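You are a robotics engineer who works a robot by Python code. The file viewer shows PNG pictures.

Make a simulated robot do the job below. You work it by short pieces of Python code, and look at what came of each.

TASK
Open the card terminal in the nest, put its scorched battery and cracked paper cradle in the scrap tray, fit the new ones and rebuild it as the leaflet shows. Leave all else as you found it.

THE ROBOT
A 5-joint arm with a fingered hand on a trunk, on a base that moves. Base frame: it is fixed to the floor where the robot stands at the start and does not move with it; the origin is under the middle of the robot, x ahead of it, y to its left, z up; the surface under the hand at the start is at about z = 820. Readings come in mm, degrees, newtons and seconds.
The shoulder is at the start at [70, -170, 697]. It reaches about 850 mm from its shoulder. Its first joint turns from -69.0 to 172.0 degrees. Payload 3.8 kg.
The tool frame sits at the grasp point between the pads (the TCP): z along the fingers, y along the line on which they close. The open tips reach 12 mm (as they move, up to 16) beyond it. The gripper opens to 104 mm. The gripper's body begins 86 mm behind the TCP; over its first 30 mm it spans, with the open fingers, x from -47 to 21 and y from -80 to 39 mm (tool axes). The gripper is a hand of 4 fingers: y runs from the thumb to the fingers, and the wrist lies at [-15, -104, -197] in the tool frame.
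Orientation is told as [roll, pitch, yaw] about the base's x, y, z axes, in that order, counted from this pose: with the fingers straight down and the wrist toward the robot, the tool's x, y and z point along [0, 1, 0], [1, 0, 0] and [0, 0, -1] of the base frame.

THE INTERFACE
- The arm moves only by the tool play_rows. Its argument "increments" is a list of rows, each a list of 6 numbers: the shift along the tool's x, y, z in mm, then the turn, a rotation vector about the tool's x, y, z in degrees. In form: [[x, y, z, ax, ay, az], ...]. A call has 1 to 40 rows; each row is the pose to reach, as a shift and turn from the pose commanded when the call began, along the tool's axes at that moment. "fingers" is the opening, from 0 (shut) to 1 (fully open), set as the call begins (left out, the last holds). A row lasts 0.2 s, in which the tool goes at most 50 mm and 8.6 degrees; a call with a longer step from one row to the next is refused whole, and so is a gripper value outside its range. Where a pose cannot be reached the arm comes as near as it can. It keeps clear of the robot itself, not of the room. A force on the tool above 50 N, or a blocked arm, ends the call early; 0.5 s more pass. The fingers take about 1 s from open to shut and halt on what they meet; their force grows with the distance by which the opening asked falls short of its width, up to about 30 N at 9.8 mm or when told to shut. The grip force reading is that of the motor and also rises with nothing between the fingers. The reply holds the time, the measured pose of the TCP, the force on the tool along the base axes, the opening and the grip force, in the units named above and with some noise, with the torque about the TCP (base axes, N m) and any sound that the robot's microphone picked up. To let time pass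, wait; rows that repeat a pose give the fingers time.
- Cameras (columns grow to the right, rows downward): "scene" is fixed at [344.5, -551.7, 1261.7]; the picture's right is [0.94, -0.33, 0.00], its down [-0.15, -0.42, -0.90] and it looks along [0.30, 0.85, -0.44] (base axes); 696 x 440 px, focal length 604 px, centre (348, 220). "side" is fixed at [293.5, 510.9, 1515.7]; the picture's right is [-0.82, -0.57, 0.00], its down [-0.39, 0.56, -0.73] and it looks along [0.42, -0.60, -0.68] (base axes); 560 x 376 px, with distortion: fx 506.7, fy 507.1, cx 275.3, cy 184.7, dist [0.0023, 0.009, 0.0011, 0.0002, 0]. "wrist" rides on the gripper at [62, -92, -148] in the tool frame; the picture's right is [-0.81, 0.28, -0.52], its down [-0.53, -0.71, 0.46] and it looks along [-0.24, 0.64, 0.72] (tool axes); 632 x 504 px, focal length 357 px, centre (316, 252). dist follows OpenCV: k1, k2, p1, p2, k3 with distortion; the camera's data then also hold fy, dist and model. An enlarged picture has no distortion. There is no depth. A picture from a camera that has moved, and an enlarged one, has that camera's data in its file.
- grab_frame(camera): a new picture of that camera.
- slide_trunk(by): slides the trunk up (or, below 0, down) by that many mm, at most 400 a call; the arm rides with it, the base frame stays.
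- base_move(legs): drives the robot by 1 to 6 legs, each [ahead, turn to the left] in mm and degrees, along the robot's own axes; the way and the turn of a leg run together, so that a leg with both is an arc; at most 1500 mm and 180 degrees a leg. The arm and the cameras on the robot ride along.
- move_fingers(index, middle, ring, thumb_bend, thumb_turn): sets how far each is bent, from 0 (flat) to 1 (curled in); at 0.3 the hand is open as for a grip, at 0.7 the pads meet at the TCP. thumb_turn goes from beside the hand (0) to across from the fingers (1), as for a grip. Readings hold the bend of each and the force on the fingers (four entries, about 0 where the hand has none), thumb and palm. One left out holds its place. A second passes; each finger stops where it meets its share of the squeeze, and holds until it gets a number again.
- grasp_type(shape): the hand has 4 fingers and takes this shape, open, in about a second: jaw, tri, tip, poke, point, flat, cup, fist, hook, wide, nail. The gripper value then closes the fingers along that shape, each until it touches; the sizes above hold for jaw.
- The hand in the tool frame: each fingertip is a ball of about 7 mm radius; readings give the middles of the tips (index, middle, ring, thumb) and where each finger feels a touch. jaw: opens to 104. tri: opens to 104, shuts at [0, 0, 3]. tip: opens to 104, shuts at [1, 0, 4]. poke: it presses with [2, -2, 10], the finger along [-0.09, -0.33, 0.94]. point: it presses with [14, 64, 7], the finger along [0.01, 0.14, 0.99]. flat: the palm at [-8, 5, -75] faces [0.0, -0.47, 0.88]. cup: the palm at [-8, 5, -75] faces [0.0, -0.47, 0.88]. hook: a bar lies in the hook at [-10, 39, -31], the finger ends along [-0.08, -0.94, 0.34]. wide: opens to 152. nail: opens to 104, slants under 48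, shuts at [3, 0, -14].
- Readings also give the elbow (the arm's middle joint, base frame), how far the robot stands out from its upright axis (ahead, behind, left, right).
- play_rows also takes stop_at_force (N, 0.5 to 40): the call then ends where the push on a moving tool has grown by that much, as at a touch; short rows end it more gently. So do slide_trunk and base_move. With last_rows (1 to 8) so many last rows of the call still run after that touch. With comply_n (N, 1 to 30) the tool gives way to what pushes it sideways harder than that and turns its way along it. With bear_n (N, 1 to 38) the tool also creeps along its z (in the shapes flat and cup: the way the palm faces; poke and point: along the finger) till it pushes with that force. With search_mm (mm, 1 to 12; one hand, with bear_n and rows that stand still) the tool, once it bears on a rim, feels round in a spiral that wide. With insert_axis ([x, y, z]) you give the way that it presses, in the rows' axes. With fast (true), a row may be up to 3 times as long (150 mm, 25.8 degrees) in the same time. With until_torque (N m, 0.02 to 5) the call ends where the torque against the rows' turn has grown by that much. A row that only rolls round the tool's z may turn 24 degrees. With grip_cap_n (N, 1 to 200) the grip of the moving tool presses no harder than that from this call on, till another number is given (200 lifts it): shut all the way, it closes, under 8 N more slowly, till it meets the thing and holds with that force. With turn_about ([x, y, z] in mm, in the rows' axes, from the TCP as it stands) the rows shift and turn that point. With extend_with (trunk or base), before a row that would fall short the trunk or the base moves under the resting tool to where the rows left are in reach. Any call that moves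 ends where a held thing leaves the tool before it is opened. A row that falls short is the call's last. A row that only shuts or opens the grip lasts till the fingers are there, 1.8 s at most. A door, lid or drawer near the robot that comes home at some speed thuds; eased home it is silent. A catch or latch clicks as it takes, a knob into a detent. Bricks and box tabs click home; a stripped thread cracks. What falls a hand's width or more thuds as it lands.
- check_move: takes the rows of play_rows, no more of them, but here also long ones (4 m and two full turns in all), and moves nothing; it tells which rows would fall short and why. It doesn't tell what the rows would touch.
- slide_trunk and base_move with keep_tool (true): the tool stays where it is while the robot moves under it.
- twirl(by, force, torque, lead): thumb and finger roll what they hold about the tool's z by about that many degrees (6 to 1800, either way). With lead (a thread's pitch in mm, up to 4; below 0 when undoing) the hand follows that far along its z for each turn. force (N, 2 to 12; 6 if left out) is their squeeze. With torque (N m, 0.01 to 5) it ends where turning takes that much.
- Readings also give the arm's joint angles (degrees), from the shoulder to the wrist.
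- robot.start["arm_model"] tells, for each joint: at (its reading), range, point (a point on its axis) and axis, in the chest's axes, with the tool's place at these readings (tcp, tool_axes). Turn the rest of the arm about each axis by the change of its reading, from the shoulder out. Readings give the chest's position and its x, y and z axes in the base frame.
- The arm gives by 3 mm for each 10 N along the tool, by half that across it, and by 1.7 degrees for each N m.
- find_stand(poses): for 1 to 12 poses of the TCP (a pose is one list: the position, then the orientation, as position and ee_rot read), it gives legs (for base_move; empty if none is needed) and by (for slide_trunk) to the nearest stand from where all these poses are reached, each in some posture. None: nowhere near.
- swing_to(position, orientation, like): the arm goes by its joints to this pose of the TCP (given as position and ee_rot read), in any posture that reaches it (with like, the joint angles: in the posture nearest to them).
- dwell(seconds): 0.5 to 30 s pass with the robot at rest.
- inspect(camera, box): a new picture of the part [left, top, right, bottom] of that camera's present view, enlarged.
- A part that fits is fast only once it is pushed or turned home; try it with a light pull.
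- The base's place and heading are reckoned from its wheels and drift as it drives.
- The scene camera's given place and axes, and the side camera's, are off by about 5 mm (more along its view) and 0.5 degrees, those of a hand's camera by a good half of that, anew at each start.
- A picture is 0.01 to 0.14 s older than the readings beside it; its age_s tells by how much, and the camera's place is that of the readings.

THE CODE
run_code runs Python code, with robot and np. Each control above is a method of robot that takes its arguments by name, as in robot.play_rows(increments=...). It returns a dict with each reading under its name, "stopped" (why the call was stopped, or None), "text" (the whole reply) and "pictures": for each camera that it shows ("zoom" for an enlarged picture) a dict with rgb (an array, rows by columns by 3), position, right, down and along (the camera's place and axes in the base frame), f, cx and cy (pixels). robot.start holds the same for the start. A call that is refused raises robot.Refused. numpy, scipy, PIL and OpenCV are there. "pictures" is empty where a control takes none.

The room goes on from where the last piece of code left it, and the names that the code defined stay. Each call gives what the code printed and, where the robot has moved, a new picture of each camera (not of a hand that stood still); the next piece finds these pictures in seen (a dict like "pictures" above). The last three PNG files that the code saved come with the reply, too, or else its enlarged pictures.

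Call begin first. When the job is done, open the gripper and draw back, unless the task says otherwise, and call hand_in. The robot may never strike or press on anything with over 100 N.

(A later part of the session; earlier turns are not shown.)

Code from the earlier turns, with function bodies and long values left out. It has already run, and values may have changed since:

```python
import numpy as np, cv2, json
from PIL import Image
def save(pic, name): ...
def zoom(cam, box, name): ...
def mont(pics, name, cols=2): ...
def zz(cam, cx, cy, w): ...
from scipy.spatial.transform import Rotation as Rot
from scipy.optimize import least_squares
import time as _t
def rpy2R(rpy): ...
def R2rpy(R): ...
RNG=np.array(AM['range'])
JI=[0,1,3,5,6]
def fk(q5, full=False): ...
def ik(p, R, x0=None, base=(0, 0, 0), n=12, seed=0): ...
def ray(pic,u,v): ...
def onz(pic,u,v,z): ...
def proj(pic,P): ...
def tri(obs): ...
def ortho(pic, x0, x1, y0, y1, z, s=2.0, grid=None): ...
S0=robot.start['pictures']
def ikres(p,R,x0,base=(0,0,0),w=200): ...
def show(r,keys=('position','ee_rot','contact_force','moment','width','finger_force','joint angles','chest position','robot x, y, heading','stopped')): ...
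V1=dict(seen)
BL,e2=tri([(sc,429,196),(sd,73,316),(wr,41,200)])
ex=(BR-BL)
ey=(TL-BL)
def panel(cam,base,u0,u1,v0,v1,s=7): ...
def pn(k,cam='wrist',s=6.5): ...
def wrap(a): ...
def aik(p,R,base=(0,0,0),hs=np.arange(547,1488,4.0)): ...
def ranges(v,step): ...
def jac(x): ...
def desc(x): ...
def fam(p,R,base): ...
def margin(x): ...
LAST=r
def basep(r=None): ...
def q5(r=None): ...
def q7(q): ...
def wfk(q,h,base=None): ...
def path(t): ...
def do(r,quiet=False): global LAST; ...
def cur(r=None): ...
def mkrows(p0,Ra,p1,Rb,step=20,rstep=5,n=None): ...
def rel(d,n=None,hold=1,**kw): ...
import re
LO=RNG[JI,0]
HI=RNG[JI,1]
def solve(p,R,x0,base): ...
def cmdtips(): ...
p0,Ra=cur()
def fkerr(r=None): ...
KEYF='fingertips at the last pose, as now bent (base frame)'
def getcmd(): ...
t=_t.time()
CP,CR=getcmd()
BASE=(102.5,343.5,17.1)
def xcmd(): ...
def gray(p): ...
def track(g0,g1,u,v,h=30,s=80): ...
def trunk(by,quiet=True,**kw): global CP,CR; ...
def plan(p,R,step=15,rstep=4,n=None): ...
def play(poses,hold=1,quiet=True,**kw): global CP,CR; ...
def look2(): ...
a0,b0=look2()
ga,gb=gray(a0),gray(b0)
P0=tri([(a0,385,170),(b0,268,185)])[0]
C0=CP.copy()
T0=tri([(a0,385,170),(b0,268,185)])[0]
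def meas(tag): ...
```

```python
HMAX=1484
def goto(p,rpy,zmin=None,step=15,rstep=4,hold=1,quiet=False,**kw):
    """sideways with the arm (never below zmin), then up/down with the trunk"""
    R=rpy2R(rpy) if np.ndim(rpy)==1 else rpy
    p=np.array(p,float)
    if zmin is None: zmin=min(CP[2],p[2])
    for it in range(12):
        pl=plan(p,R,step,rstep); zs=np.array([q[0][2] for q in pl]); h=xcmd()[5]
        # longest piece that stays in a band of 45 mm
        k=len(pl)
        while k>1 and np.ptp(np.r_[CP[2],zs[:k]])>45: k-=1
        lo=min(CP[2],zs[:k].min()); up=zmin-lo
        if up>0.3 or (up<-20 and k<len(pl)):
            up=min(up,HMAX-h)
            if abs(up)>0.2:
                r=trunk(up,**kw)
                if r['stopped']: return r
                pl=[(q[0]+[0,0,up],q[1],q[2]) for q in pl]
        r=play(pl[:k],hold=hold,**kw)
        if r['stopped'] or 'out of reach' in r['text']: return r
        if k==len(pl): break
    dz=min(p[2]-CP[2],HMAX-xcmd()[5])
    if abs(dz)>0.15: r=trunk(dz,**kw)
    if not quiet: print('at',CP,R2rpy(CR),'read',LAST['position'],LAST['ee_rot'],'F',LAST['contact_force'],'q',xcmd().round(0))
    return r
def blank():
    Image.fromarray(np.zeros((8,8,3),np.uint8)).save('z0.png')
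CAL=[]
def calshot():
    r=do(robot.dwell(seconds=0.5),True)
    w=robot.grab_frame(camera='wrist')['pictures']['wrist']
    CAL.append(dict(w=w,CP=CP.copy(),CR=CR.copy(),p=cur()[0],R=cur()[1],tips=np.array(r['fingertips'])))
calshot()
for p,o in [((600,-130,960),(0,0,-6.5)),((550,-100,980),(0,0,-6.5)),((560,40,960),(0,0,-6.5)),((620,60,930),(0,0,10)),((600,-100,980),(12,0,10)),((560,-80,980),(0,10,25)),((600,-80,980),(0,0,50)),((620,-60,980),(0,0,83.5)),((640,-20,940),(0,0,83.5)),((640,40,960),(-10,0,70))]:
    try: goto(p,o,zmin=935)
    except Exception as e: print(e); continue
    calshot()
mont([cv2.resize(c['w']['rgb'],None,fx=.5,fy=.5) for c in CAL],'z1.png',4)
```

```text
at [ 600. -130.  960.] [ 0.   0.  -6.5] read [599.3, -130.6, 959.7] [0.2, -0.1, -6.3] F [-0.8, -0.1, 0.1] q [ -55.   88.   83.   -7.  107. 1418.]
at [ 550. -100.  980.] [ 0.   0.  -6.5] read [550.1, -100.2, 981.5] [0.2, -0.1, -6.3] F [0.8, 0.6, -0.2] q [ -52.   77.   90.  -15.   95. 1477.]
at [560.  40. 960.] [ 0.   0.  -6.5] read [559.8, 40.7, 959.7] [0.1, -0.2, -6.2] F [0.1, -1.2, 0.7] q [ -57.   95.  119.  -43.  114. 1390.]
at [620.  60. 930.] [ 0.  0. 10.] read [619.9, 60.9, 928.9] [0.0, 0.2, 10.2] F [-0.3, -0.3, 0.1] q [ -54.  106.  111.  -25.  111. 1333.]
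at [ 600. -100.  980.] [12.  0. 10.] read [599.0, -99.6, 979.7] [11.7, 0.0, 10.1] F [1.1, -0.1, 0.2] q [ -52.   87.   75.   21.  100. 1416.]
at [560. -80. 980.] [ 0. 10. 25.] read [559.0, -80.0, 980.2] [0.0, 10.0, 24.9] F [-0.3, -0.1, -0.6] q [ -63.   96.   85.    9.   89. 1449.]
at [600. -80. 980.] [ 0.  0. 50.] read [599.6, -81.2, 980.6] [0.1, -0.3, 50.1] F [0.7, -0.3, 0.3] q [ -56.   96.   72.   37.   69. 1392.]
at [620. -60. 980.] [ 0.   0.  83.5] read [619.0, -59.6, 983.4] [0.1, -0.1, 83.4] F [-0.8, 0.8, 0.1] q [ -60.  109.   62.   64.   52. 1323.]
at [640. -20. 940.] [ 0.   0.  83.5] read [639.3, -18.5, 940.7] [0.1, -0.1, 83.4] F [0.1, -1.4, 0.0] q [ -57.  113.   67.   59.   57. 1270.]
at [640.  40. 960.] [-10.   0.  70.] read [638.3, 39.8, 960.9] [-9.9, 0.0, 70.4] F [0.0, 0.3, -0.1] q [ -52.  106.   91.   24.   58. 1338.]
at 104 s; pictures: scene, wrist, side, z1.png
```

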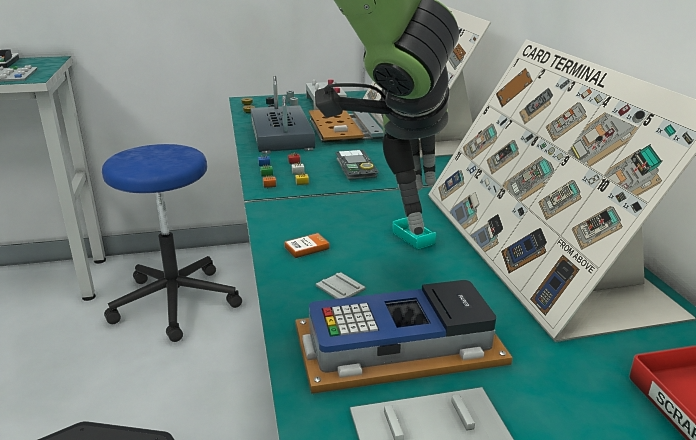

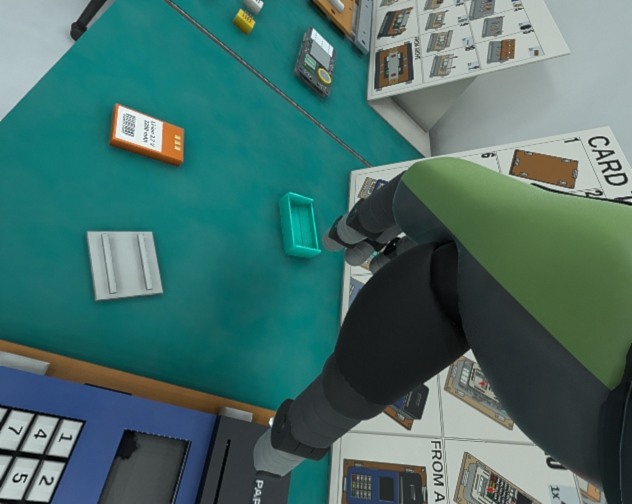

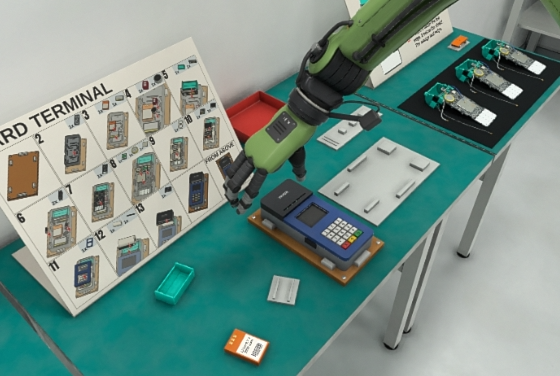

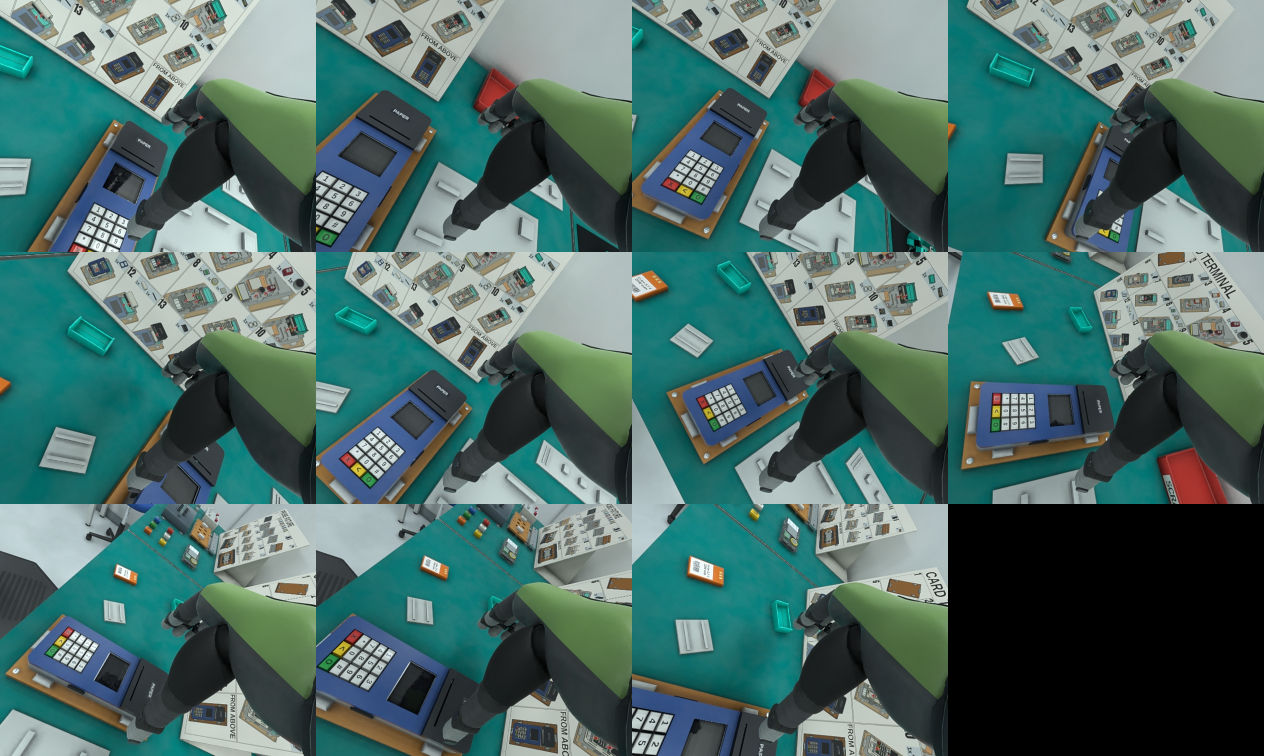

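```python
print(getcmd()[0],CP,xcmd(),LAST['trunk travel left (down, up)'],LAST['chest position'])
def short(p,R):
    row=[float(a) for a in np.r_[CR.T@(p-CP),np.degrees(Rot.from_matrix(CR.T@R).as_rotvec())]]
    t=robot.check_move(increments=[row])['text']
    m=re.search(r'short by ([\d.]+) mm and ([\d.]+) degrees',t)
    return (float(m.group(1)),float(m.group(2))) if m else (0,0)
x=xcmd(); h0=x[5]
for p,o in [((640,40,0),(-10,0,70)),((620,-60,0),(0,0,83.5)),((600,-40,0),(0,0,-6.5))]:
    R=rpy2R(o); s=solve([p[0],p[1],900],R,x,BASE); z=900+h0-s[5]
    t=_t.time()
    print(p,o,z,[(dz,)+short(np.array([p[0],p[1],z+dz]),R) for dz in (-15,-10,-6,-4,-2,0,2,4,6,10,15)],_t.time()-t)
blank()
```

```text
[639.26  40.81 959.82] [640.  40. 960.] [ -51.61  106.49   90.81   23.62   58.32 1338.13] [-791.0, 149.0] [103.1, 343.8, 1339.1]
(640, 40, 0) (-10, 0, 70) 960.000000041395 [(-15, 14.0, 0.0), (-10, 9.0, 0.0), (-6, 5.0, 0.0), (-4, 0, 0), (-2, 0, 0), (0, 0, 0), (2, 0, 0), (4, 3.0, 0.0), (6, 5.0, 0.0), (10, 9.0, 0.0), (15, 14.0, 0.0)] 2.2507786750793457
(620, -60, 0) (0, 0, 83.5) 995.1161926767984 [(-15, 93.0, 15.0), (-10, 94.0, 15.0), (-6, 95.0, 15.0), (-4, 96.0, 15.0), (-2, 102.0, 16.0), (0, 103.0, 16.0), (2, 105.0, 16.0), (4, 105.0, 16.0), (6, 106.0, 16.0), (10, 108.0, 16.0), (15, 111.0, 16.0)] 3.214113712310791
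(600, -40, 0) (0, 0, -6.5) 891.3272005558899 [(-15, 104.0, 66.0), (-10, 106.0, 69.0), (-6, 103.0, 69.0), (-4, 107.0, 71.0), (-2, 105.0, 71.0), (0, 104.0, 71.0), (2, 103.0, 71.0), (4, 102.0, 71.0), (6, 101.0, 71.0), (10, 99.0, 71.0), (15, 100.0, 73.0)] 4.257180690765381
at 104 s; pictures: scene, wrist, side, z0.png
```

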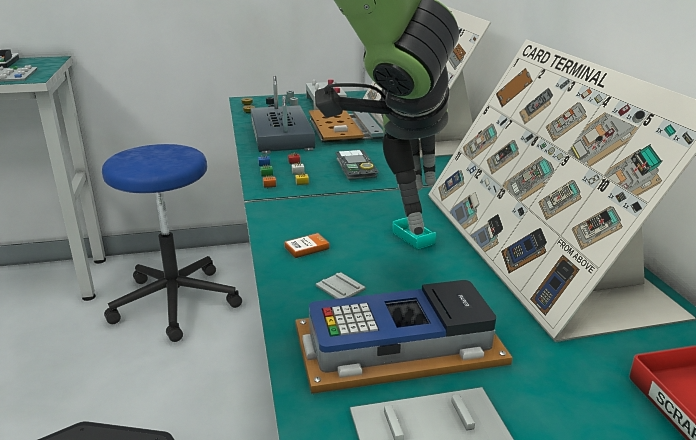

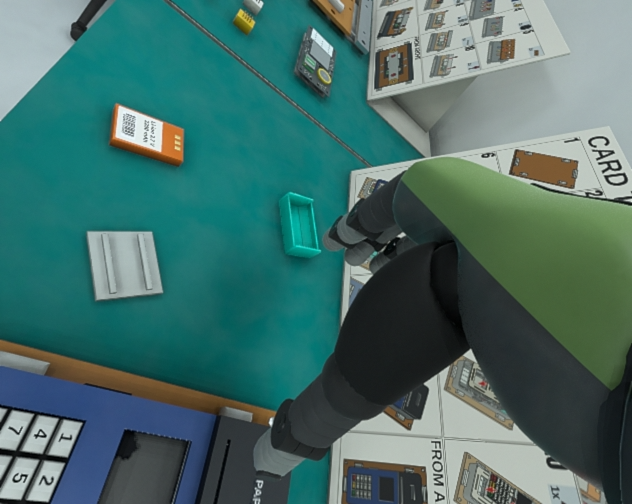

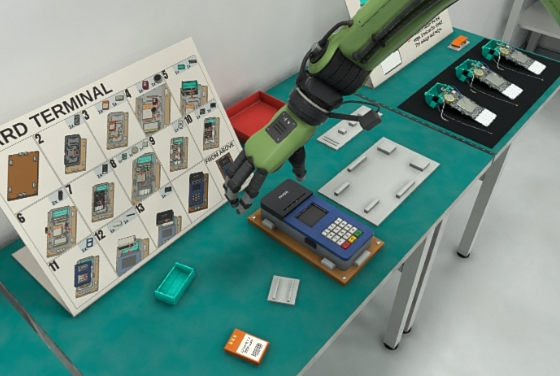

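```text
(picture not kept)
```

```python
CP,CR=getcmd()
def torows(poses): return [[float(a) for a in np.r_[CR.T@(q[0]-CP),np.degrees(Rot.from_matrix(CR.T@q[1]).as_rotvec())]] for q in poses]
def query(p,o):
    pl=plan(np.r_[p,0],rpy2R(o),14,3.5)
    if len(pl)>38: pl=plan(np.r_[p,0],rpy2R(o),n=38)
    J=np.linalg.inv(jac(pl[-1][2])); c=1/np.linalg.norm(J[5,:3]); v=[]
    for dz in (-9.0,9.0,-9.6,9.6):
        rows=torows(pl+[(pl[-1][0]+[0,0,dz/c],pl[-1][1])])
        t=robot.check_move(increments=rows)['text']
        m=re.search(r'row (\d+): [^;]*; short by ([\d.]+) mm and ([\d.]+) degrees',t)
        if not m or int(m.group(1))!=len(rows) or float(m.group(3))>0: return pl[-1],None,t[:160]
        v.append(float(m.group(2)))
    return pl[-1],(v[0]-v[1]+v[2]-v[3])/4/c,v
Q=[]; t=_t.time()
for p,o in [((640,40),(-10,0,70)),((620,-60),(0,0,83.5)),((550,-40),(0,0,83.5)),((570,-160),(0,0,83.5)),((570,130),(0,0,83.5)),((670,-50),(0,0,83.5)),((560,200),(0,0,90)),
 ((600,-40),(0,0,-6.5)),((670,-50),(0,0,-6.5)),((540,-40),(0,0,-6.5)),((560,-240),(0,0,-6.5)),((690,-190),(0,0,-6.5)),((565,100),(0,0,20)),((700,180),(0,0,20)),((600,-40),(0,0,40)),((600,-100),(12,0,10)),((560,-80),(0,10,25)),((600,-40),(0,-15,83.5))]:
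    try: a,dz,v=query(p,o)
    except Exception as e: print(p,o,e); continue
    print(p,o,None if dz is None else round(dz,1),v)
    if dz is not None: Q.append((a[0]+[0,0,dz],a[1],a[2],dz))
print(_t.time()-t); blank()
```

```text
(640, 40) (-10, 0, 70) -0.4 [11.0, 12.0, 13.0, 13.0]
(620, -60) (0, 0, 83.5) 1.3 [14.0, 13.0, 15.0, 13.0]
(550, -40) (0, 0, 83.5) 0.6 [11.0, 10.0, 12.0, 11.0]
(570, -160) (0, 0, 83.5) -1.6 [15.0, 16.0, 16.0, 18.0]
(570, 130) (0, 0, 83.5) 0.7 [12.0, 11.0, 13.0, 12.0]
(670, -50) (0, 0, 83.5) 0.7 [20.0, 19.0, 18.0, 18.0]
(560, 200) (0, 0, 90) -0.9 [14.0, 15.0, 15.0, 16.0]
(600, -40) (0, 0, -6.5) -0.3 [10.0, 11.0, 11.0, 11.0]
(670, -50) (0, 0, -6.5) -0.3 [9.0, 10.0, 10.0, 10.0]
(540, -40) (0, 0, -6.5) -0.7 [11.0, 12.0, 12.0, 13.0]
(560, -240) (0, 0, -6.5) -0.7 [11.0, 12.0, 12.0, 13.0]
(690, -190) (0, 0, -6.5) -0.4 [12.0, 13.0, 13.0, 13.0]
(565, 100) (0, 0, 20) -1.0 [11.0, 12.0, 11.0, 13.0]
(700, 180) (0, 0, 20) -0.6 [8.0, 9.0, 9.0, 10.0]
(600, -40) (0, 0, 40) 0.3 [11.0, 11.0, 12.0, 11.0]
(600, -100) (12, 0, 10) 0.0 [11.0, 11.0, 12.0, 12.0]
(560, -80) (0, 10, 25) 0.0 [10.0, 10.0, 11.0, 11.0]
(600, -40) (0, -15, 83.5) 1.0 [15.0, 14.0, 16.0, 15.0]
32.184186697006226
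at 104 s; pictures: scene, wrist, side, z0.png
```

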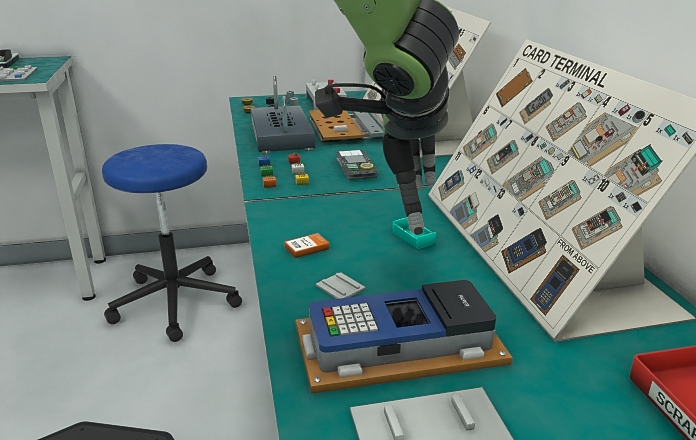

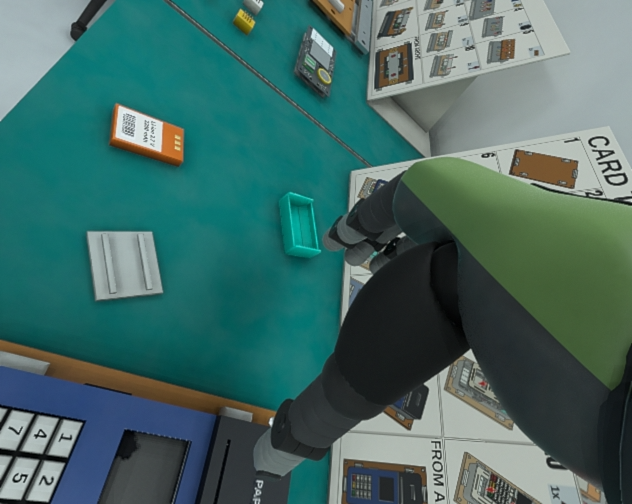

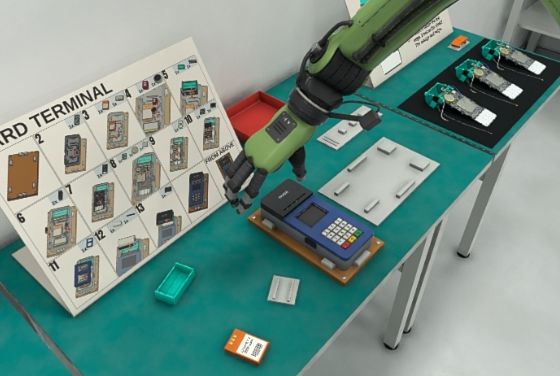

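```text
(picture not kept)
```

```python
def axes(p): 
    M=np.array([p['right'],p['down'],p['along']],float).T; u,_,vt=np.linalg.svd(M); return u@vt
tiles={'scene':[zz('scene',x,y,232) for x,y in [(390,320),(340,250),(540,230),(570,130),(560,300),(340,140)]],
       'side':[zz('side',x,y,186) for x,y in [(320,235),(240,315),(90,230),(90,130),(180,150),(380,180)]]}
# nominal hand-eye
hp=np.mean([c['R'].T@(np.array(c['w']['position'])-c['p']) for c in CAL],0)
hR=Rot.from_matrix([c['R'].T@axes(c['w']) for c in CAL]).mean().as_matrix(); print(hp,hR.T)
NOM={k:(np.array(S0[k]['position'],float),axes(S0[k])) for k in ('scene','side')}
CAM={k:(NOM[k][0].copy(),NOM[k][1].copy()) for k in NOM}; HE=[hp.copy(),hR.copy()]
def setcam(p,pos,M):
    q=dict(p); q['position']=pos; q['right'],q['down'],q['along']=M[:,0],M[:,1],M[:,2]; return q
for c in CAL:
    c['P']=0.5*(c['CP']+c['p']); c['Rm']=Rot.from_matrix([c['CR'],c['R'],c['R']]).mean().as_matrix(); c['d']=np.zeros(6)
def wview(c,HE=None,d=None):
    HE=HE or globals()['HE']; d=c['d'] if d is None else d
    R=Rot.from_rotvec(np.radians(d[3:])).as_matrix()@c['Rm']
    return setcam(c['w'],c['P']+d[:3]+R@HE[0],R@HE[1])
HM=np.zeros((504,632),np.uint8); cv2.fillPoly(HM,[np.array([(315,235),(395,160),(440,148),(540,175),(632,190),(632,504),(590,504),(490,400),(460,365),(400,410),(340,465),(270,490),(245,470),(250,425),(315,365),(340,290),(335,270)])],1)
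def patch(pic,P,e1,e2,half,s):
    a=np.arange(-half,half+1e-6,1/s); U,V=np.meshgrid(a,a)
    uv=proj(pic,P+U[...,None]*e1+V[...,None]*e2).astype(np.float32)-0.5
    g=pic.get('_g'); 
    if g is None: g=gray(pic)
    return cv2.remap(g,uv[...,0],uv[...,1],cv2.INTER_CUBIC),uv
def valid(pic,uv,w):
    H,W=pic['rgb'].shape[:2]
    if uv.min()<1 or uv[...,0].max()>W-2 or uv[...,1].max()>H-2: return False
    return not (w and HM[uv[...,1].astype(int),uv[...,0].astype(int)].any())
th=np.radians(-6.5); eu=np.array([np.cos(th),np.sin(th),0]); ev=np.array([-np.sin(th),np.cos(th),0])
w2=wview(CAL[2]); w6=wview(CAL[6]); w7=wview(CAL[7])
mont([ortho(w2,460,730,-120,50,865,3,20),ortho(w7,460,730,-120,50,865,3,20),ortho(tiles['scene'][0],460,730,-120,50,865,3,20),ortho(tiles['side'][0],460,730,-120,50,865,3,20)],'z1.png',4)
```

```text
[  61.61  -92.48 -148.65] [[-0.81  0.28 -0.52]
 [-0.53 -0.71  0.46]
 [-0.24  0.64  0.72]]
at 104 s; pictures: none, as the robot has not moved
```

View /workdir/runs/start0/z1.png

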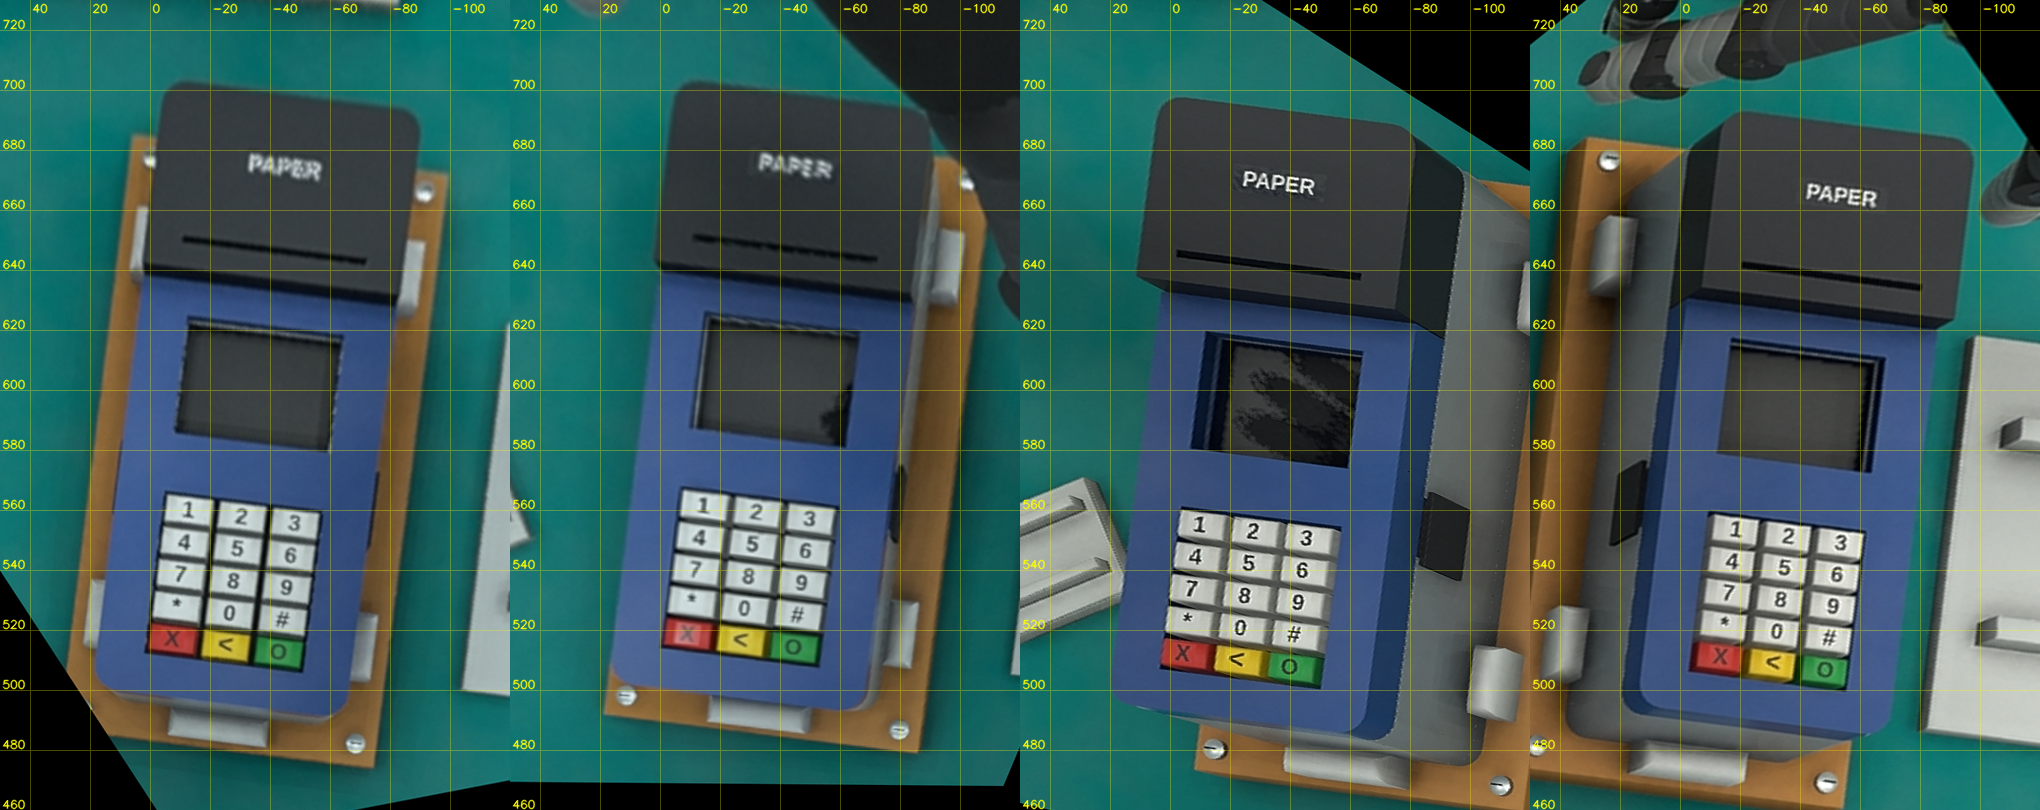

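```python
def fview(cam,p,C=None):
    C=C or CAM; return setcam(p,C[cam][0],C[cam][1])
for c in CAL: c['w']['_g']=gray(c['w'])
for k in tiles:
    for p in tiles[k]: p['_g']=cv2.GaussianBlur(gray(p),(0,0),1.0)
l1=ex/np.linalg.norm(ex); l2=ey-l1*(ey@l1); l2/=np.linalg.norm(l2)
LM=[]
for u in np.arange(0.1,0.95,0.1):
    for v in (0.14,0.28,0.43,0.57,0.72,0.87): LM.append(dict(P=BL+ex*u+ey*v,e1=l1,e2=l2,half=20,srch=16,s=1.5))
LM.append(dict(P=np.array([537,-28,865.]),e1=eu,e2=ev,half=24,srch=12,s=2))
LM.append(dict(P=np.array([668,-44,873.]),e1=eu,e2=ev,half=14,srch=12,s=2))
LM.append(dict(P=np.array([548,215,830.]),e1=eu,e2=ev,half=16,srch=14,s=2))
def views(): return [('scene',fview('scene',p)) for p in tiles['scene']]+[('side',fview('side',p)) for p in tiles['side']]+[(i,wview(c)) for i,c in enumerate(CAL)]
def match(thr=0.8):
    VS=views(); OBS=[]
    for j,L in enumerate(LM):
        cand=[]
        for vid,pic in VS:
            if (L['P']-pic['position'])@pic['along']<50: continue
            T,uv=patch(pic,L['P'],L['e1'],L['e2'],L['half'],L['s'])
            if not valid(pic,uv,isinstance(vid,int)): continue
            I,_=patch(pic,L['P'],L['e1'],L['e2'],L['half']+L['srch'],L['s'])
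            cand.append((vid,pic,cv2.GaussianBlur(T,(0,0),1.0),cv2.GaussianBlur(I,(0,0),1.0)))
        best=[]
        for ref in cand[:4]:
            if ref[2].std()<8: continue
            o={}
            for vid,pic,T,I in cand:
                m=cv2.matchTemplate(I,ref[2],cv2.TM_CCOEFF_NORMED); _,mx,_,(a,b)=cv2.minMaxLoc(m)
                if mx<thr or not(0<a<m.shape[1]-1 and 0<b<m.shape[0]-1) or vid in o: continue
                sub=lambda a,b,c: 0.5*(a-c)/(a-2*b+c)
                da=(a+sub(*m[b,a-1:a+2]))/L['s']-L['srch']; db=(b+sub(*m[b-1:b+2,a]))/L['s']-L['srch']
                uv=proj(pic,L['P']+da*L['e1']+db*L['e2'])
                o[vid]=(j,vid,(uv[0]-pic['cx'])/pic['f'],(uv[1]-pic['cy'])/pic['f'])
            if len(o)>len(best): best=list(o.values())
        if len(best)>=3: OBS+=best
    return OBS
def ba(OBS):
    js=sorted({o[0] for o in OBS}); ji={j:i for i,j in enumerate(js)}; n=len(CAL)
    def unpack(x):
        rv=lambda a: Rot.from_rotvec(np.radians(a)).as_matrix()
        C={k:(NOM[k][0]+x[6*i:6*i+3],rv(x[6*i+3:6*i+6])@NOM[k][1]) for i,k in enumerate(('scene','side'))}
        H=[hp+x[12:15],rv(x[15:18])@hR]; D=x[18:18+6*n].reshape(n,6); P=x[18+6*n:].reshape(-1,3)
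        V=dict(C)
        for i,c in enumerate(CAL):
            R=rv(D[i,3:])@c['Rm']; V[i]=(c['P']+D[i,:3]+R@H[0],R@H[1])
        return C,H,D,P,V
    idx=np.array([ji[o[0]] for o in OBS]); xy=np.array([o[2:] for o in OBS]); vids=[o[1] for o in OBS]
    sig=np.array([0.0003 if isinstance(v,str) else 0.0007 for v in vids])
    def res(x):
        C,H,D,P,V=unpack(x)
        pos=np.array([V[v][0] for v in vids]); M=np.array([V[v][1] for v in vids])
        q=np.einsum('nij,ni->nj',M,P[idx]-pos); e=(q[:,:2]/q[:,2:]-xy)/sig[:,None]
        pr=np.r_[x[:12]/np.tile([8,8,8,.7,.7,.7],2),x[12:18]/np.array([3,3,3,.4,.4,.4]),(D/np.array([.6,.6,.6,.1,.1,.1])).ravel()]
        return np.r_[e.ravel(),pr]
    x0=np.r_[np.zeros(18+6*n),np.array([LM[j]['P'] for j in js]).ravel()]
    r=least_squares(res,x0,loss='soft_l1',f_scale=1.5,max_nfev=40,x_scale='jac')
    C,H,D,P,V=unpack(r.x); CAM.update(C); HE[:]=H
    for i,c in enumerate(CAL): c['d']=D[i]
    for j in js: LM[j]['P']=P[ji[j]]
    e=r.fun[:2*len(OBS)]; print('obs',len(OBS),'lm',len(js),'rms',np.sqrt(np.mean(e**2)),'med',np.median(np.abs(e)))
    print('scene',r.x[:6],'side',r.x[6:12],'he',r.x[12:18]); return r
t=_t.time(); O=match(); rr=ba(O); print([L['P'] for L in LM[-3:]],_t.time()-t)
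print(np.array([c['d'] for c in CAL])); blank()
```

```text
obs 252 lm 50 rms 1.6264063723421152 med 0.13377696163995267
scene [12.38  7.76 -3.11 -0.19 -0.2   0.37] side [ 5.22  4.38 -1.84 -0.15 -0.1   0.32] he [ 1.57  3.63  1.1   0.05 -0.09 -0.29]
[array([544.14, -29.4 , 867.74]), array([675.57, -39.99, 872.79]), array([553.  , 207.74, 833.43])] 2.8780460357666016
[[-0.15  0.18 -0.16  0.02  0.04  0.06]
 [ 0.14  0.14 -0.11  0.01  0.01  0.03]
 [-0.12 -0.21 -0.31  0.02  0.05 -0.  ]
 [-0.07  0.03 -0.03  0.02  0.01  0.01]
 [ 0.24 -0.22  0.35 -0.01 -0.03 -0.02]
 [ 0.3  -0.25  0.17 -0.08 -0.02  0.11]
 [-0.56 -0.02  0.18  0.03 -0.02 -0.09]
 [ 0.11  0.25  0.51  0.01 -0.09  0.01]
 [-0.3  -0.33 -0.07  0.02  0.06 -0.07]
 [-0.13  0.13  0.03 -0.    0.   -0.04]
 [ 0.42  0.22 -0.53 -0.02 -0.01  0.02]]
at 104 s; pictures: z0.png
```

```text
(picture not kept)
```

```python
K0=LM[-3]['P'].copy()
for L in LM: L['srch']=4
for du,dv in [(22,18),(22,-18),(0,0),(-11,18),(-11,-18),(11,0)]:
    LM.append(dict(P=K0+eu*(du-4)+ev*dv,e1=eu,e2=ev,half=4,srch=3,s=5))
sc0=fview('scene',tiles['scene'][0]); sd0=fview('side',tiles['side'][0])
for uv in [(302,322),(318,380),(503,353)]:
    P=onz(fview('scene',V1['scene']),uv[0]+.5,uv[1]+.5,832); LM.append(dict(P=P,e1=eu,e2=ev,half=5,srch=4,s=4))
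O=match(0.82); rr=ba(O); O=match(0.85); rr=ba(O)
print(np.array([L['P'] for L in LM[-12:]]))
def Z(cam,P,w=None,mm=None):
    """calibrated zoom of a camera centred on the 3D point P; mm = width of the field"""
    if cam=='wrist':
        Rw=Rot.from_matrix([CR,cur()[1],cur()[1]]).mean().as_matrix(); pw=0.6*CP+0.4*cur()[0]
        pos,M=pw+Rw@HE[0],Rw@HE[1]; b=setcam(S0['wrist'],pos,M)
    else: pos,M=CAM[cam]; b=setcam(S0[cam],pos,M)
    uv=proj(b,P)
    if mm: w=mm*b['f']/((np.array(P)-pos)@M[:,2])
    return setcam(zz(cam,uv[0],uv[1],max(w,40)),pos,M)
def tipsW():
    Rw=Rot.from_matrix([CR,cur()[1],cur()[1]]).mean().as_matrix(); pw=0.6*CP+0.4*cur()[0]
    return pw+np.array(LAST['fingertips'])@Rw.T
def drawtips(p,r=7):
    im=np.ascontiguousarray(p['rgb']).copy()
    for T in tipsW():
        uv=proj(p,T)-0.5; rad=r*p['f']/((T-p['position'])@p['along'])
        cv2.circle(im,(int(uv[0]*16),int(uv[1]*16)),int(rad*16),(255,0,0),1,cv2.LINE_AA,4)
    return im
T=tipsW(); mont([drawtips(Z('scene',T[3],mm=110)),drawtips(Z('side',T[0],mm=110))],'z1.png')
```

```text
obs 323 lm 59 rms 0.22475562382627143 med 0.08547628639788657
scene [12.45  7.68 -3.11 -0.21 -0.21  0.37] side [ 4.65  4.93 -2.73 -0.2  -0.15  0.34] he [ 1.62  3.73  1.27  0.06 -0.12 -0.3 ]
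obs 322 lm 59 rms 0.15909659169835003 med 0.07472185309419696
scene [12.6   7.62 -2.96 -0.22 -0.2   0.38] side [ 4.61  5.09 -2.77 -0.21 -0.15  0.34] he [ 1.61  3.73  1.28  0.06 -0.12 -0.31]
[[544.29 -29.27 867.45]
 [675.68 -39.95 872.47]
 [553.03 207.74 832.98]
 [564.2  -13.88 867.81]
 [560.13 -49.81 867.69]
 [540.18 -29.37 867.73]
 [531.43 -10.21 867.73]
 [527.28 -45.94 867.6 ]
 [551.05 -30.6  867.74]
 [499.38  30.03 832.61]
 [488.57 -72.83 832.97]
 [694.18 -96.22 832.76]]
at 104 s; pictures: z1.png
```

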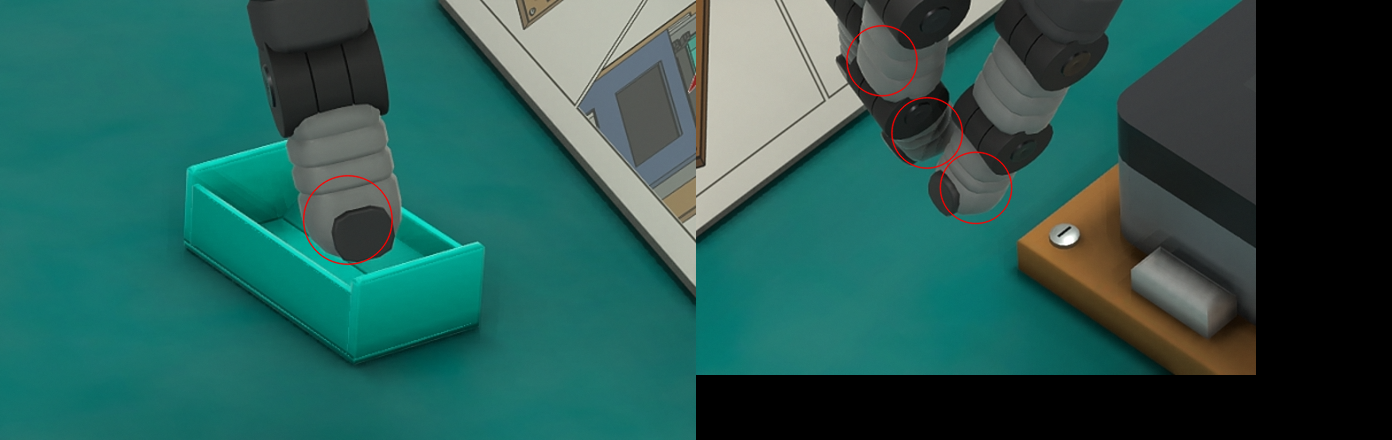

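```python
TO=np.array([596.8,-33.1,0]); TY=-6.5
def TW(u,v,z): return TO+eu*u+ev*v+np.array([0,0,z])
def TT(P): P=np.asarray(P,float); return np.stack([(P-TO)@eu,(P-TO)@ev,P[...,2]],-1)
def oplane(pic,f,a0,a1,b0,b1,s,grid):
    A,B=np.meshgrid(np.arange(a0,a1,1/s),np.arange(b1,b0,-1/s))
    uv=proj(pic,f(A[...,None],B[...,None])).astype(np.float32)-0.5
    im=np.ascontiguousarray(cv2.remap(np.asarray(pic['rgb']),uv[...,0],uv[...,1],cv2.INTER_CUBIC))
    if grid:
        ov=im.copy(); As=np.arange(np.ceil(a0/grid)*grid,a1,grid); Bs=np.arange(np.ceil(b0/grid)*grid,b1,grid)
        for a in As: c=int(round((a-a0)*s)); cv2.line(ov,(c,0),(c,im.shape[0]),(255,255,0),1)
        for b in Bs: c=int(round((b1-b)*s)); cv2.line(ov,(0,c),(im.shape[1],c),(255,255,0),1)
        im=cv2.addWeighted(ov,0.25,im,0.75,0)
        for a in As: cv2.putText(im,'%d'%a,(int((a-a0)*s)+2,11),0,0.36,(255,60,255),1,cv2.LINE_AA)
        for b in Bs: cv2.putText(im,'%d'%b,(1,int((b1-b)*s)-2),0,0.36,(255,60,255),1,cv2.LINE_AA)
    return im
EZ=np.array([0,0,1.])
def top(pic,u0,u1,v0,v1,z,s=4,grid=10): return oplane(pic,lambda a,b:TO+a*eu+b*ev+z*EZ,u0,u1,v0,v1,s,grid)
def wall(pic,u0,u1,z0,z1,v,s=4,grid=10): return oplane(pic,lambda a,b:TO+a*eu+v*ev+b*EZ,u0,u1,z0,z1,s,grid)
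def front(pic,v0,v1,z0,z1,u,s=4,grid=10): return oplane(pic,lambda a,b:TO+u*eu+a*ev+b*EZ,v0,v1,z0,z1,s,grid)
def plan(p,R,step=15,rstep=4,n=None):
    x=xcmd(); H=1487-LAST['trunk travel left (down, up)'][1]; h0=float(np.clip(x[5],H-0.7,H+0.7))
    dp=np.array(p,float)-CP; rv=Rot.from_matrix(R@CR.T).as_rotvec()
    n=n or int(max(1,np.ceil(np.linalg.norm(dp[:2])/step),np.ceil(np.degrees(np.linalg.norm(rv))/rstep)))
    out=[]
    for k in range(1,n+1):
        pk=CP+np.r_[dp[:2],0]*k/n; Rk=Rot.from_rotvec(rv*k/n).as_matrix()@CR
        x=solve(pk,Rk,x,BASE)
        if x is None or (x[:5]<LO-1).any() or (x[:5]>HI+1).any(): raise Exception('unreachable at %s %s %s'%(pk,R2rpy(Rk),x))
        out.append((pk+[0,0,h0-x[5]],Rk,x.copy()))
    return out
def sync():
    global CP,CR
    CP,CR=getcmd()
def grip(f,n=6,quiet=False,**kw):
    r=do(robot.play_rows(increments=[[0]*6]*n,fingers=float(f),**kw),True)
    if not quiet: print('w',r['width'],'f',r['finger_force'],r['finger forces'],'tips',r['fingertips'],'F',r['contact_force'])
    return r
def shape(s): return do(robot.grasp_type(shape=s),True)
goto(TW(-20,0,985),(0,0,TY)); sync(); print(CP,R2rpy(CR))
SH={}; ims=[]
for s in ('jaw','tri','tip','nail'):
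    shape(s); SH[s]=[]
    for f in (1,0.8,0.6,0.45,0.3,0.15,0.05):
        r=grip(f,quiet=True); SH[s].append((f,r['width'],np.array(r['fingertips']))); print(s,f,r['width'],r['fingertips'],r['bend'])
        if f in (0.6,0.3) and s!='jaw': ims.append(wall(Z('scene',CP+[0,0,25],mm=190),-85,45,955,1055,0,3,10))
mont(ims,'z1.png',3)
```

```text
at [576.93 -30.84 985.  ] [ 0.   0.  -6.5] read [578.4, -29.5, 983.7] [-0.1, -0.2, -6.5] F [-0.6, 0.1, 0.7] q [ -55.   88.  104.  -28.  107. 1443.]
[577.29 -30.6  985.29] [ 0.02 -0.09 -6.5 ]
jaw 1 104.0 [[6.2, 58.2, 3.1], [-10.8, 58.8, 4.2], [-28.2, 58.7, 0.2], [0.3, -58.7, 1.4]] [0.3, 0.3, 0.3, 0.3, 0.97]
jaw 0.8 83.9 [[6.2, 48.6, 3.7], [-11.3, 48.7, 4.2], [-26.7, 50.0, 0.2], [0.4, -50.3, 3.4]] [0.38, 0.38, 0.38, 0.37, 0.98]
jaw 0.6 61.8 [[6.4, 37.5, 3.7], [-10.6, 37.5, 3.6], [-26.8, 38.8, 0.6], [0.1, -38.8, 2.4]] [0.46, 0.46, 0.46, 0.46, 0.99]
jaw 0.45 47.0 [[5.9, 29.9, 4.9], [-10.9, 30.5, 4.1], [-27.1, 30.6, 0.5], [-0.4, -31.9, 3.5]] [0.52, 0.52, 0.52, 0.52, 1.0]
jaw 0.3 30.8 [[6.1, 22.7, 4.3], [-10.7, 23.1, 3.6], [-27.5, 22.3, 0.4], [-0.7, -23.9, 2.6]] [0.58, 0.58, 0.58, 0.58, 1.0]
jaw 0.15 14.5 [[6.4, 14.7, 3.3], [-11.3, 15.5, 4.2], [-27.0, 15.8, 0.1], [0.7, -15.6, 3.1]] [0.64, 0.64, 0.64, 0.65, 1.0]
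jaw 0.05 3.8 [[5.2, 9.1, 4.1], [-10.9, 10.1, 4.3], [-27.2, 10.3, 0.0], [0.2, -10.5, 3.2]] [0.68, 0.68, 0.68, 0.68, 1.0]
tri 1 103.7 [[9.2, 59.3, 2.6], [-8.7, 58.8, 3.3], [-25.0, -7.3, -55.4], [-0.6, -60.2, 1.7]] [0.3, 0.3, 0.95, 0.3, 0.97]
tri 0.8 84.4 [[7.2, 48.9, 3.8], [-8.8, 49.9, 4.2], [-24.9, -6.9, -53.9], [0.5, -49.7, 3.7]] [0.38, 0.38, 0.95, 0.38, 0.98]
tri 0.6 61.6 [[9.8, 38.8, 4.0], [-8.7, 38.7, 4.0], [-24.9, -6.9, -53.9], [-0.4, -39.1, 3.7]] [0.46, 0.46, 0.95, 0.46, 1.0]
tri 0.45 46.2 [[8.2, 29.8, 3.7], [-8.5, 30.6, 4.5], [-24.9, -6.9, -53.9], [0.0, -31.3, 1.9]] [0.52, 0.52, 0.95, 0.52, 1.0]
tri 0.3 32.5 [[8.0, 22.8, 3.8], [-9.0, 23.2, 4.3], [-24.9, -6.9, -53.9], [0.7, -24.3, 3.2]] [0.58, 0.58, 0.95, 0.57, 1.0]
tri 0.15 15.0 [[7.9, 14.7, 4.6], [-9.4, 15.8, 4.1], [-25.0, -6.8, -56.5], [0.1, -16.0, 3.2]] [0.64, 0.64, 0.95, 0.64, 1.0]
tri 0.05 6.5 [[9.2, 9.1, 4.0], [-9.8, 9.6, 3.4], [-25.1, -7.0, -56.0], [0.0, -11.5, 2.5]] [0.69, 0.69, 0.95, 0.67, 1.0]
tip 1 95.5 [[-0.1, 56.0, 4.1], [-9.3, -4.2, -47.4], [-25.1, -7.0, -56.0], [-0.5, -59.0, 2.1]] [0.32, 0.93, 0.95, 0.33, 0.97]
tip 0.8 72.7 [[0.7, 43.9, 4.9], [-9.3, -4.2, -47.4], [-25.0, -6.5, -55.3], [-0.2, -44.1, 3.0]] [0.41, 0.93, 0.95, 0.43, 1.0]
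tip 0.6 62.6 [[0.2, 39.1, 4.1], [-9.3, -4.2, -47.4], [-25.1, -6.9, -55.5], [0.0, -39.0, 3.2]] [0.46, 0.93, 0.95, 0.46, 1.0]
tip 0.45 45.5 [[0.4, 30.1, 3.2], [-9.3, -4.2, -47.4], [-25.1, -6.9, -55.5], [0.8, -30.9, 2.5]] [0.52, 0.93, 0.95, 0.53, 1.0]
tip 0.3 32.5 [[-0.3, 21.9, 3.5], [-9.3, -4.2, -47.4], [-25.1, -6.9, -55.5], [-0.2, -22.8, 2.8]] [0.58, 0.93, 0.95, 0.58, 1.0]
tip 0.15 15.2 [[1.2, 14.7, 4.0], [-9.3, -4.2, -47.4], [-24.1, -6.9, -55.8], [0.2, -16.0, 2.4]] [0.64, 0.93, 0.95, 0.64, 1.0]
tip 0.05 3.9 [[1.3, 9.0, 4.9], [-9.3, -4.2, -47.4], [-25.2, -6.4, -54.8], [0.5, -9.6, 3.2]] [0.67, 0.93, 0.95, 0.69, 1.0]
nail 1 103.7 [[-1.0, 58.1, 2.0], [-9.3, -4.2, -47.4], [-25.2, -6.4, -54.8], [0.5, -59.8, 1.7]] [0.3, 0.93, 0.95, 0.33, 0.97]
nail 0.8 83.3 [[0.3, 47.9, 3.6], [-9.3, -4.2, -47.4], [-25.2, -6.4, -54.8], [0.3, -49.9, 2.8]] [0.38, 0.93, 0.95, 0.38, 0.98]
nail 0.6 62.1 [[0.4, 38.7, -3.0], [-9.3, -4.2, -47.4], [-25.2, -6.4, -54.8], [-1.3, -39.5, -4.0]] [0.48, 0.93, 0.95, 0.38, 1.0]
nail 0.45 46.0 [[0.6, 29.9, -14.1], [-9.3, -4.2, -47.4], [-25.2, -6.4, -54.8], [1.4, -30.7, -14.5]] [0.61, 0.93, 0.95, 0.39, 1.0]
nail 0.3 31.8 [[1.7, 22.5, -14.0], [-9.3, -4.2, -47.4], [-25.2, -6.4, -54.8], [1.9, -23.6, -14.9]] [0.7, 0.93, 0.95, 0.5, 1.0]
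nail 0.15 14.4 [[2.6, 15.6, -11.9], [-9.3, -4.2, -47.4], [-25.2, -6.4, -54.8], [2.7, -15.6, -15.0]] [0.73, 0.93, 0.95, 0.5, 1.0]
nail 0.05 4.7 [[3.9, 9.4, -13.4], [-9.3, -4.2, -47.4], [-25.2, -6.4, -54.8], [3.0, -10.1, -14.8]] [0.75, 0.93, 0.95, 0.5, 1.0]
at 171 s; pictures: scene, wrist, side, z1.png
```

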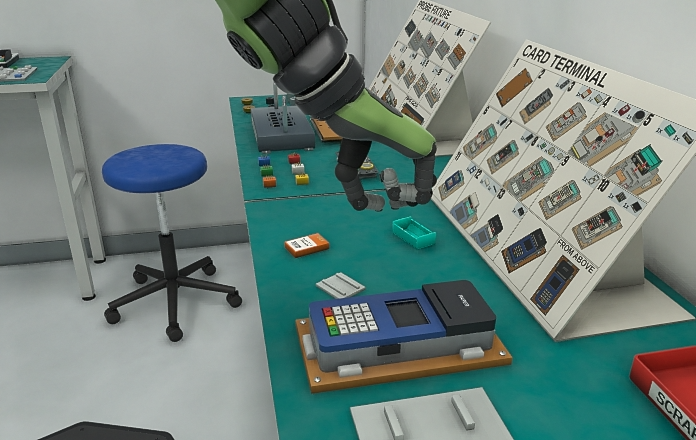

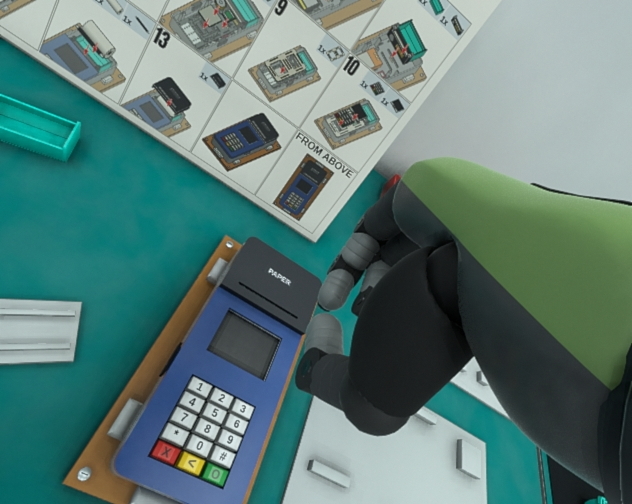

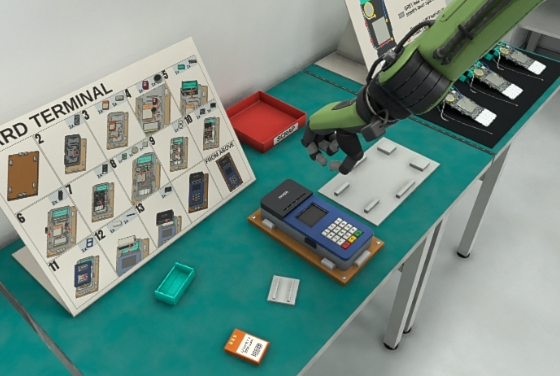

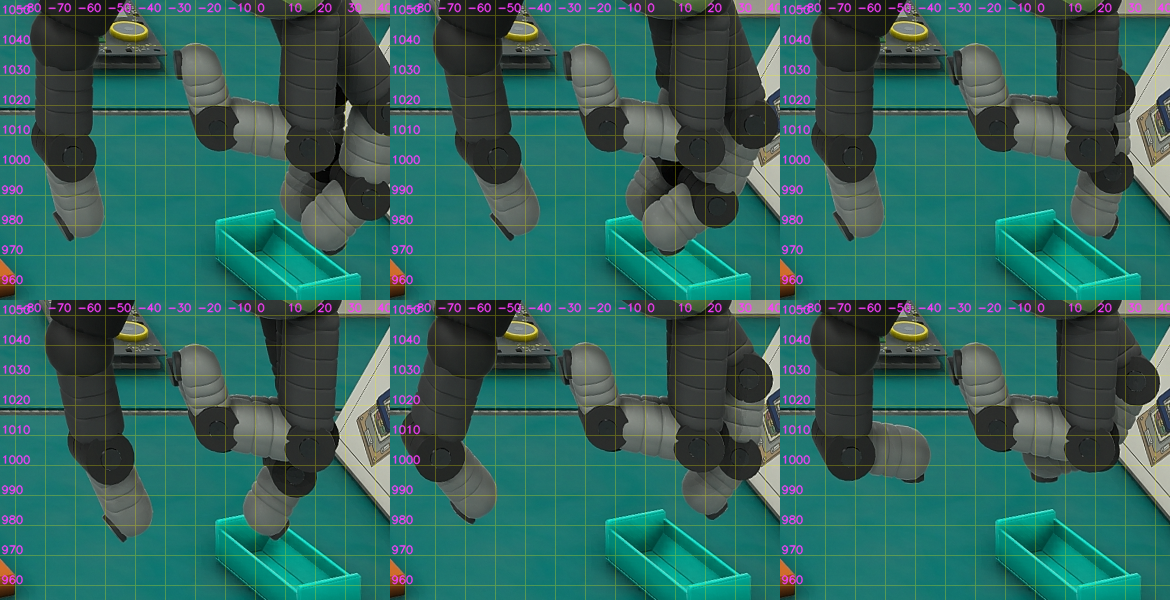

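```python
shape('tri'); 
goto(TW(-30,-110,990),(0,0,TY))
REF={}
def refshots(tag,cams=('scene','side'),us=(-65,0,65),z=855):
    REF[tag]={c:[Z(c,TW(u,0,z),mm=(150 if c=='scene' else 175)) for u in us]+[Z(c,TW(0,0,z),mm=290)] for c in cams}
    return REF[tag]
wz=Z('wrist',TW(0,0,860),mm=300); wl=Z('wrist',TW(70,0,868),mm=130)
refshots('closed',('side',))
goto(TW(-30,110,1000),(0,0,20)); sd_=REF['closed']['side']; refshots('closed',('scene',)); REF['closed']['side']=sd_
a=REF['closed']['scene']; b=REF['closed']['side']
mont([top(wl,20,115,-55,55,872.4,4),top(a[2],20,115,-55,55,872.4,4),top(b[2],20,115,-55,55,872.4,4)],'z1.png',3)
mont([wall(a[3],-120,120,815,880,-42,5),wall(b[3],-120,120,815,880,42,5)],'z2.png',1)
```

```text
at [ 554.54 -139.    990.  ] [ 0.   0.  -6.5] read [554.2, -139.4, 990.9] [-0.1, 0.0, -6.6] F [0.1, -0.2, -0.4] q [ -52.   78.   82.   -7.   96. 1483.]
at [ 579.45   79.59 1000.  ] [ 0.  0. 20.] read [581.0, 79.7, 1001.0] [-0.1, 0.0, 20.0] F [-0.8, -0.1, 0.1] q [ -53.   97.  115.  -24.   95. 1417.]
at 181 s; pictures: scene, wrist, side, z1.png, z2.png
```

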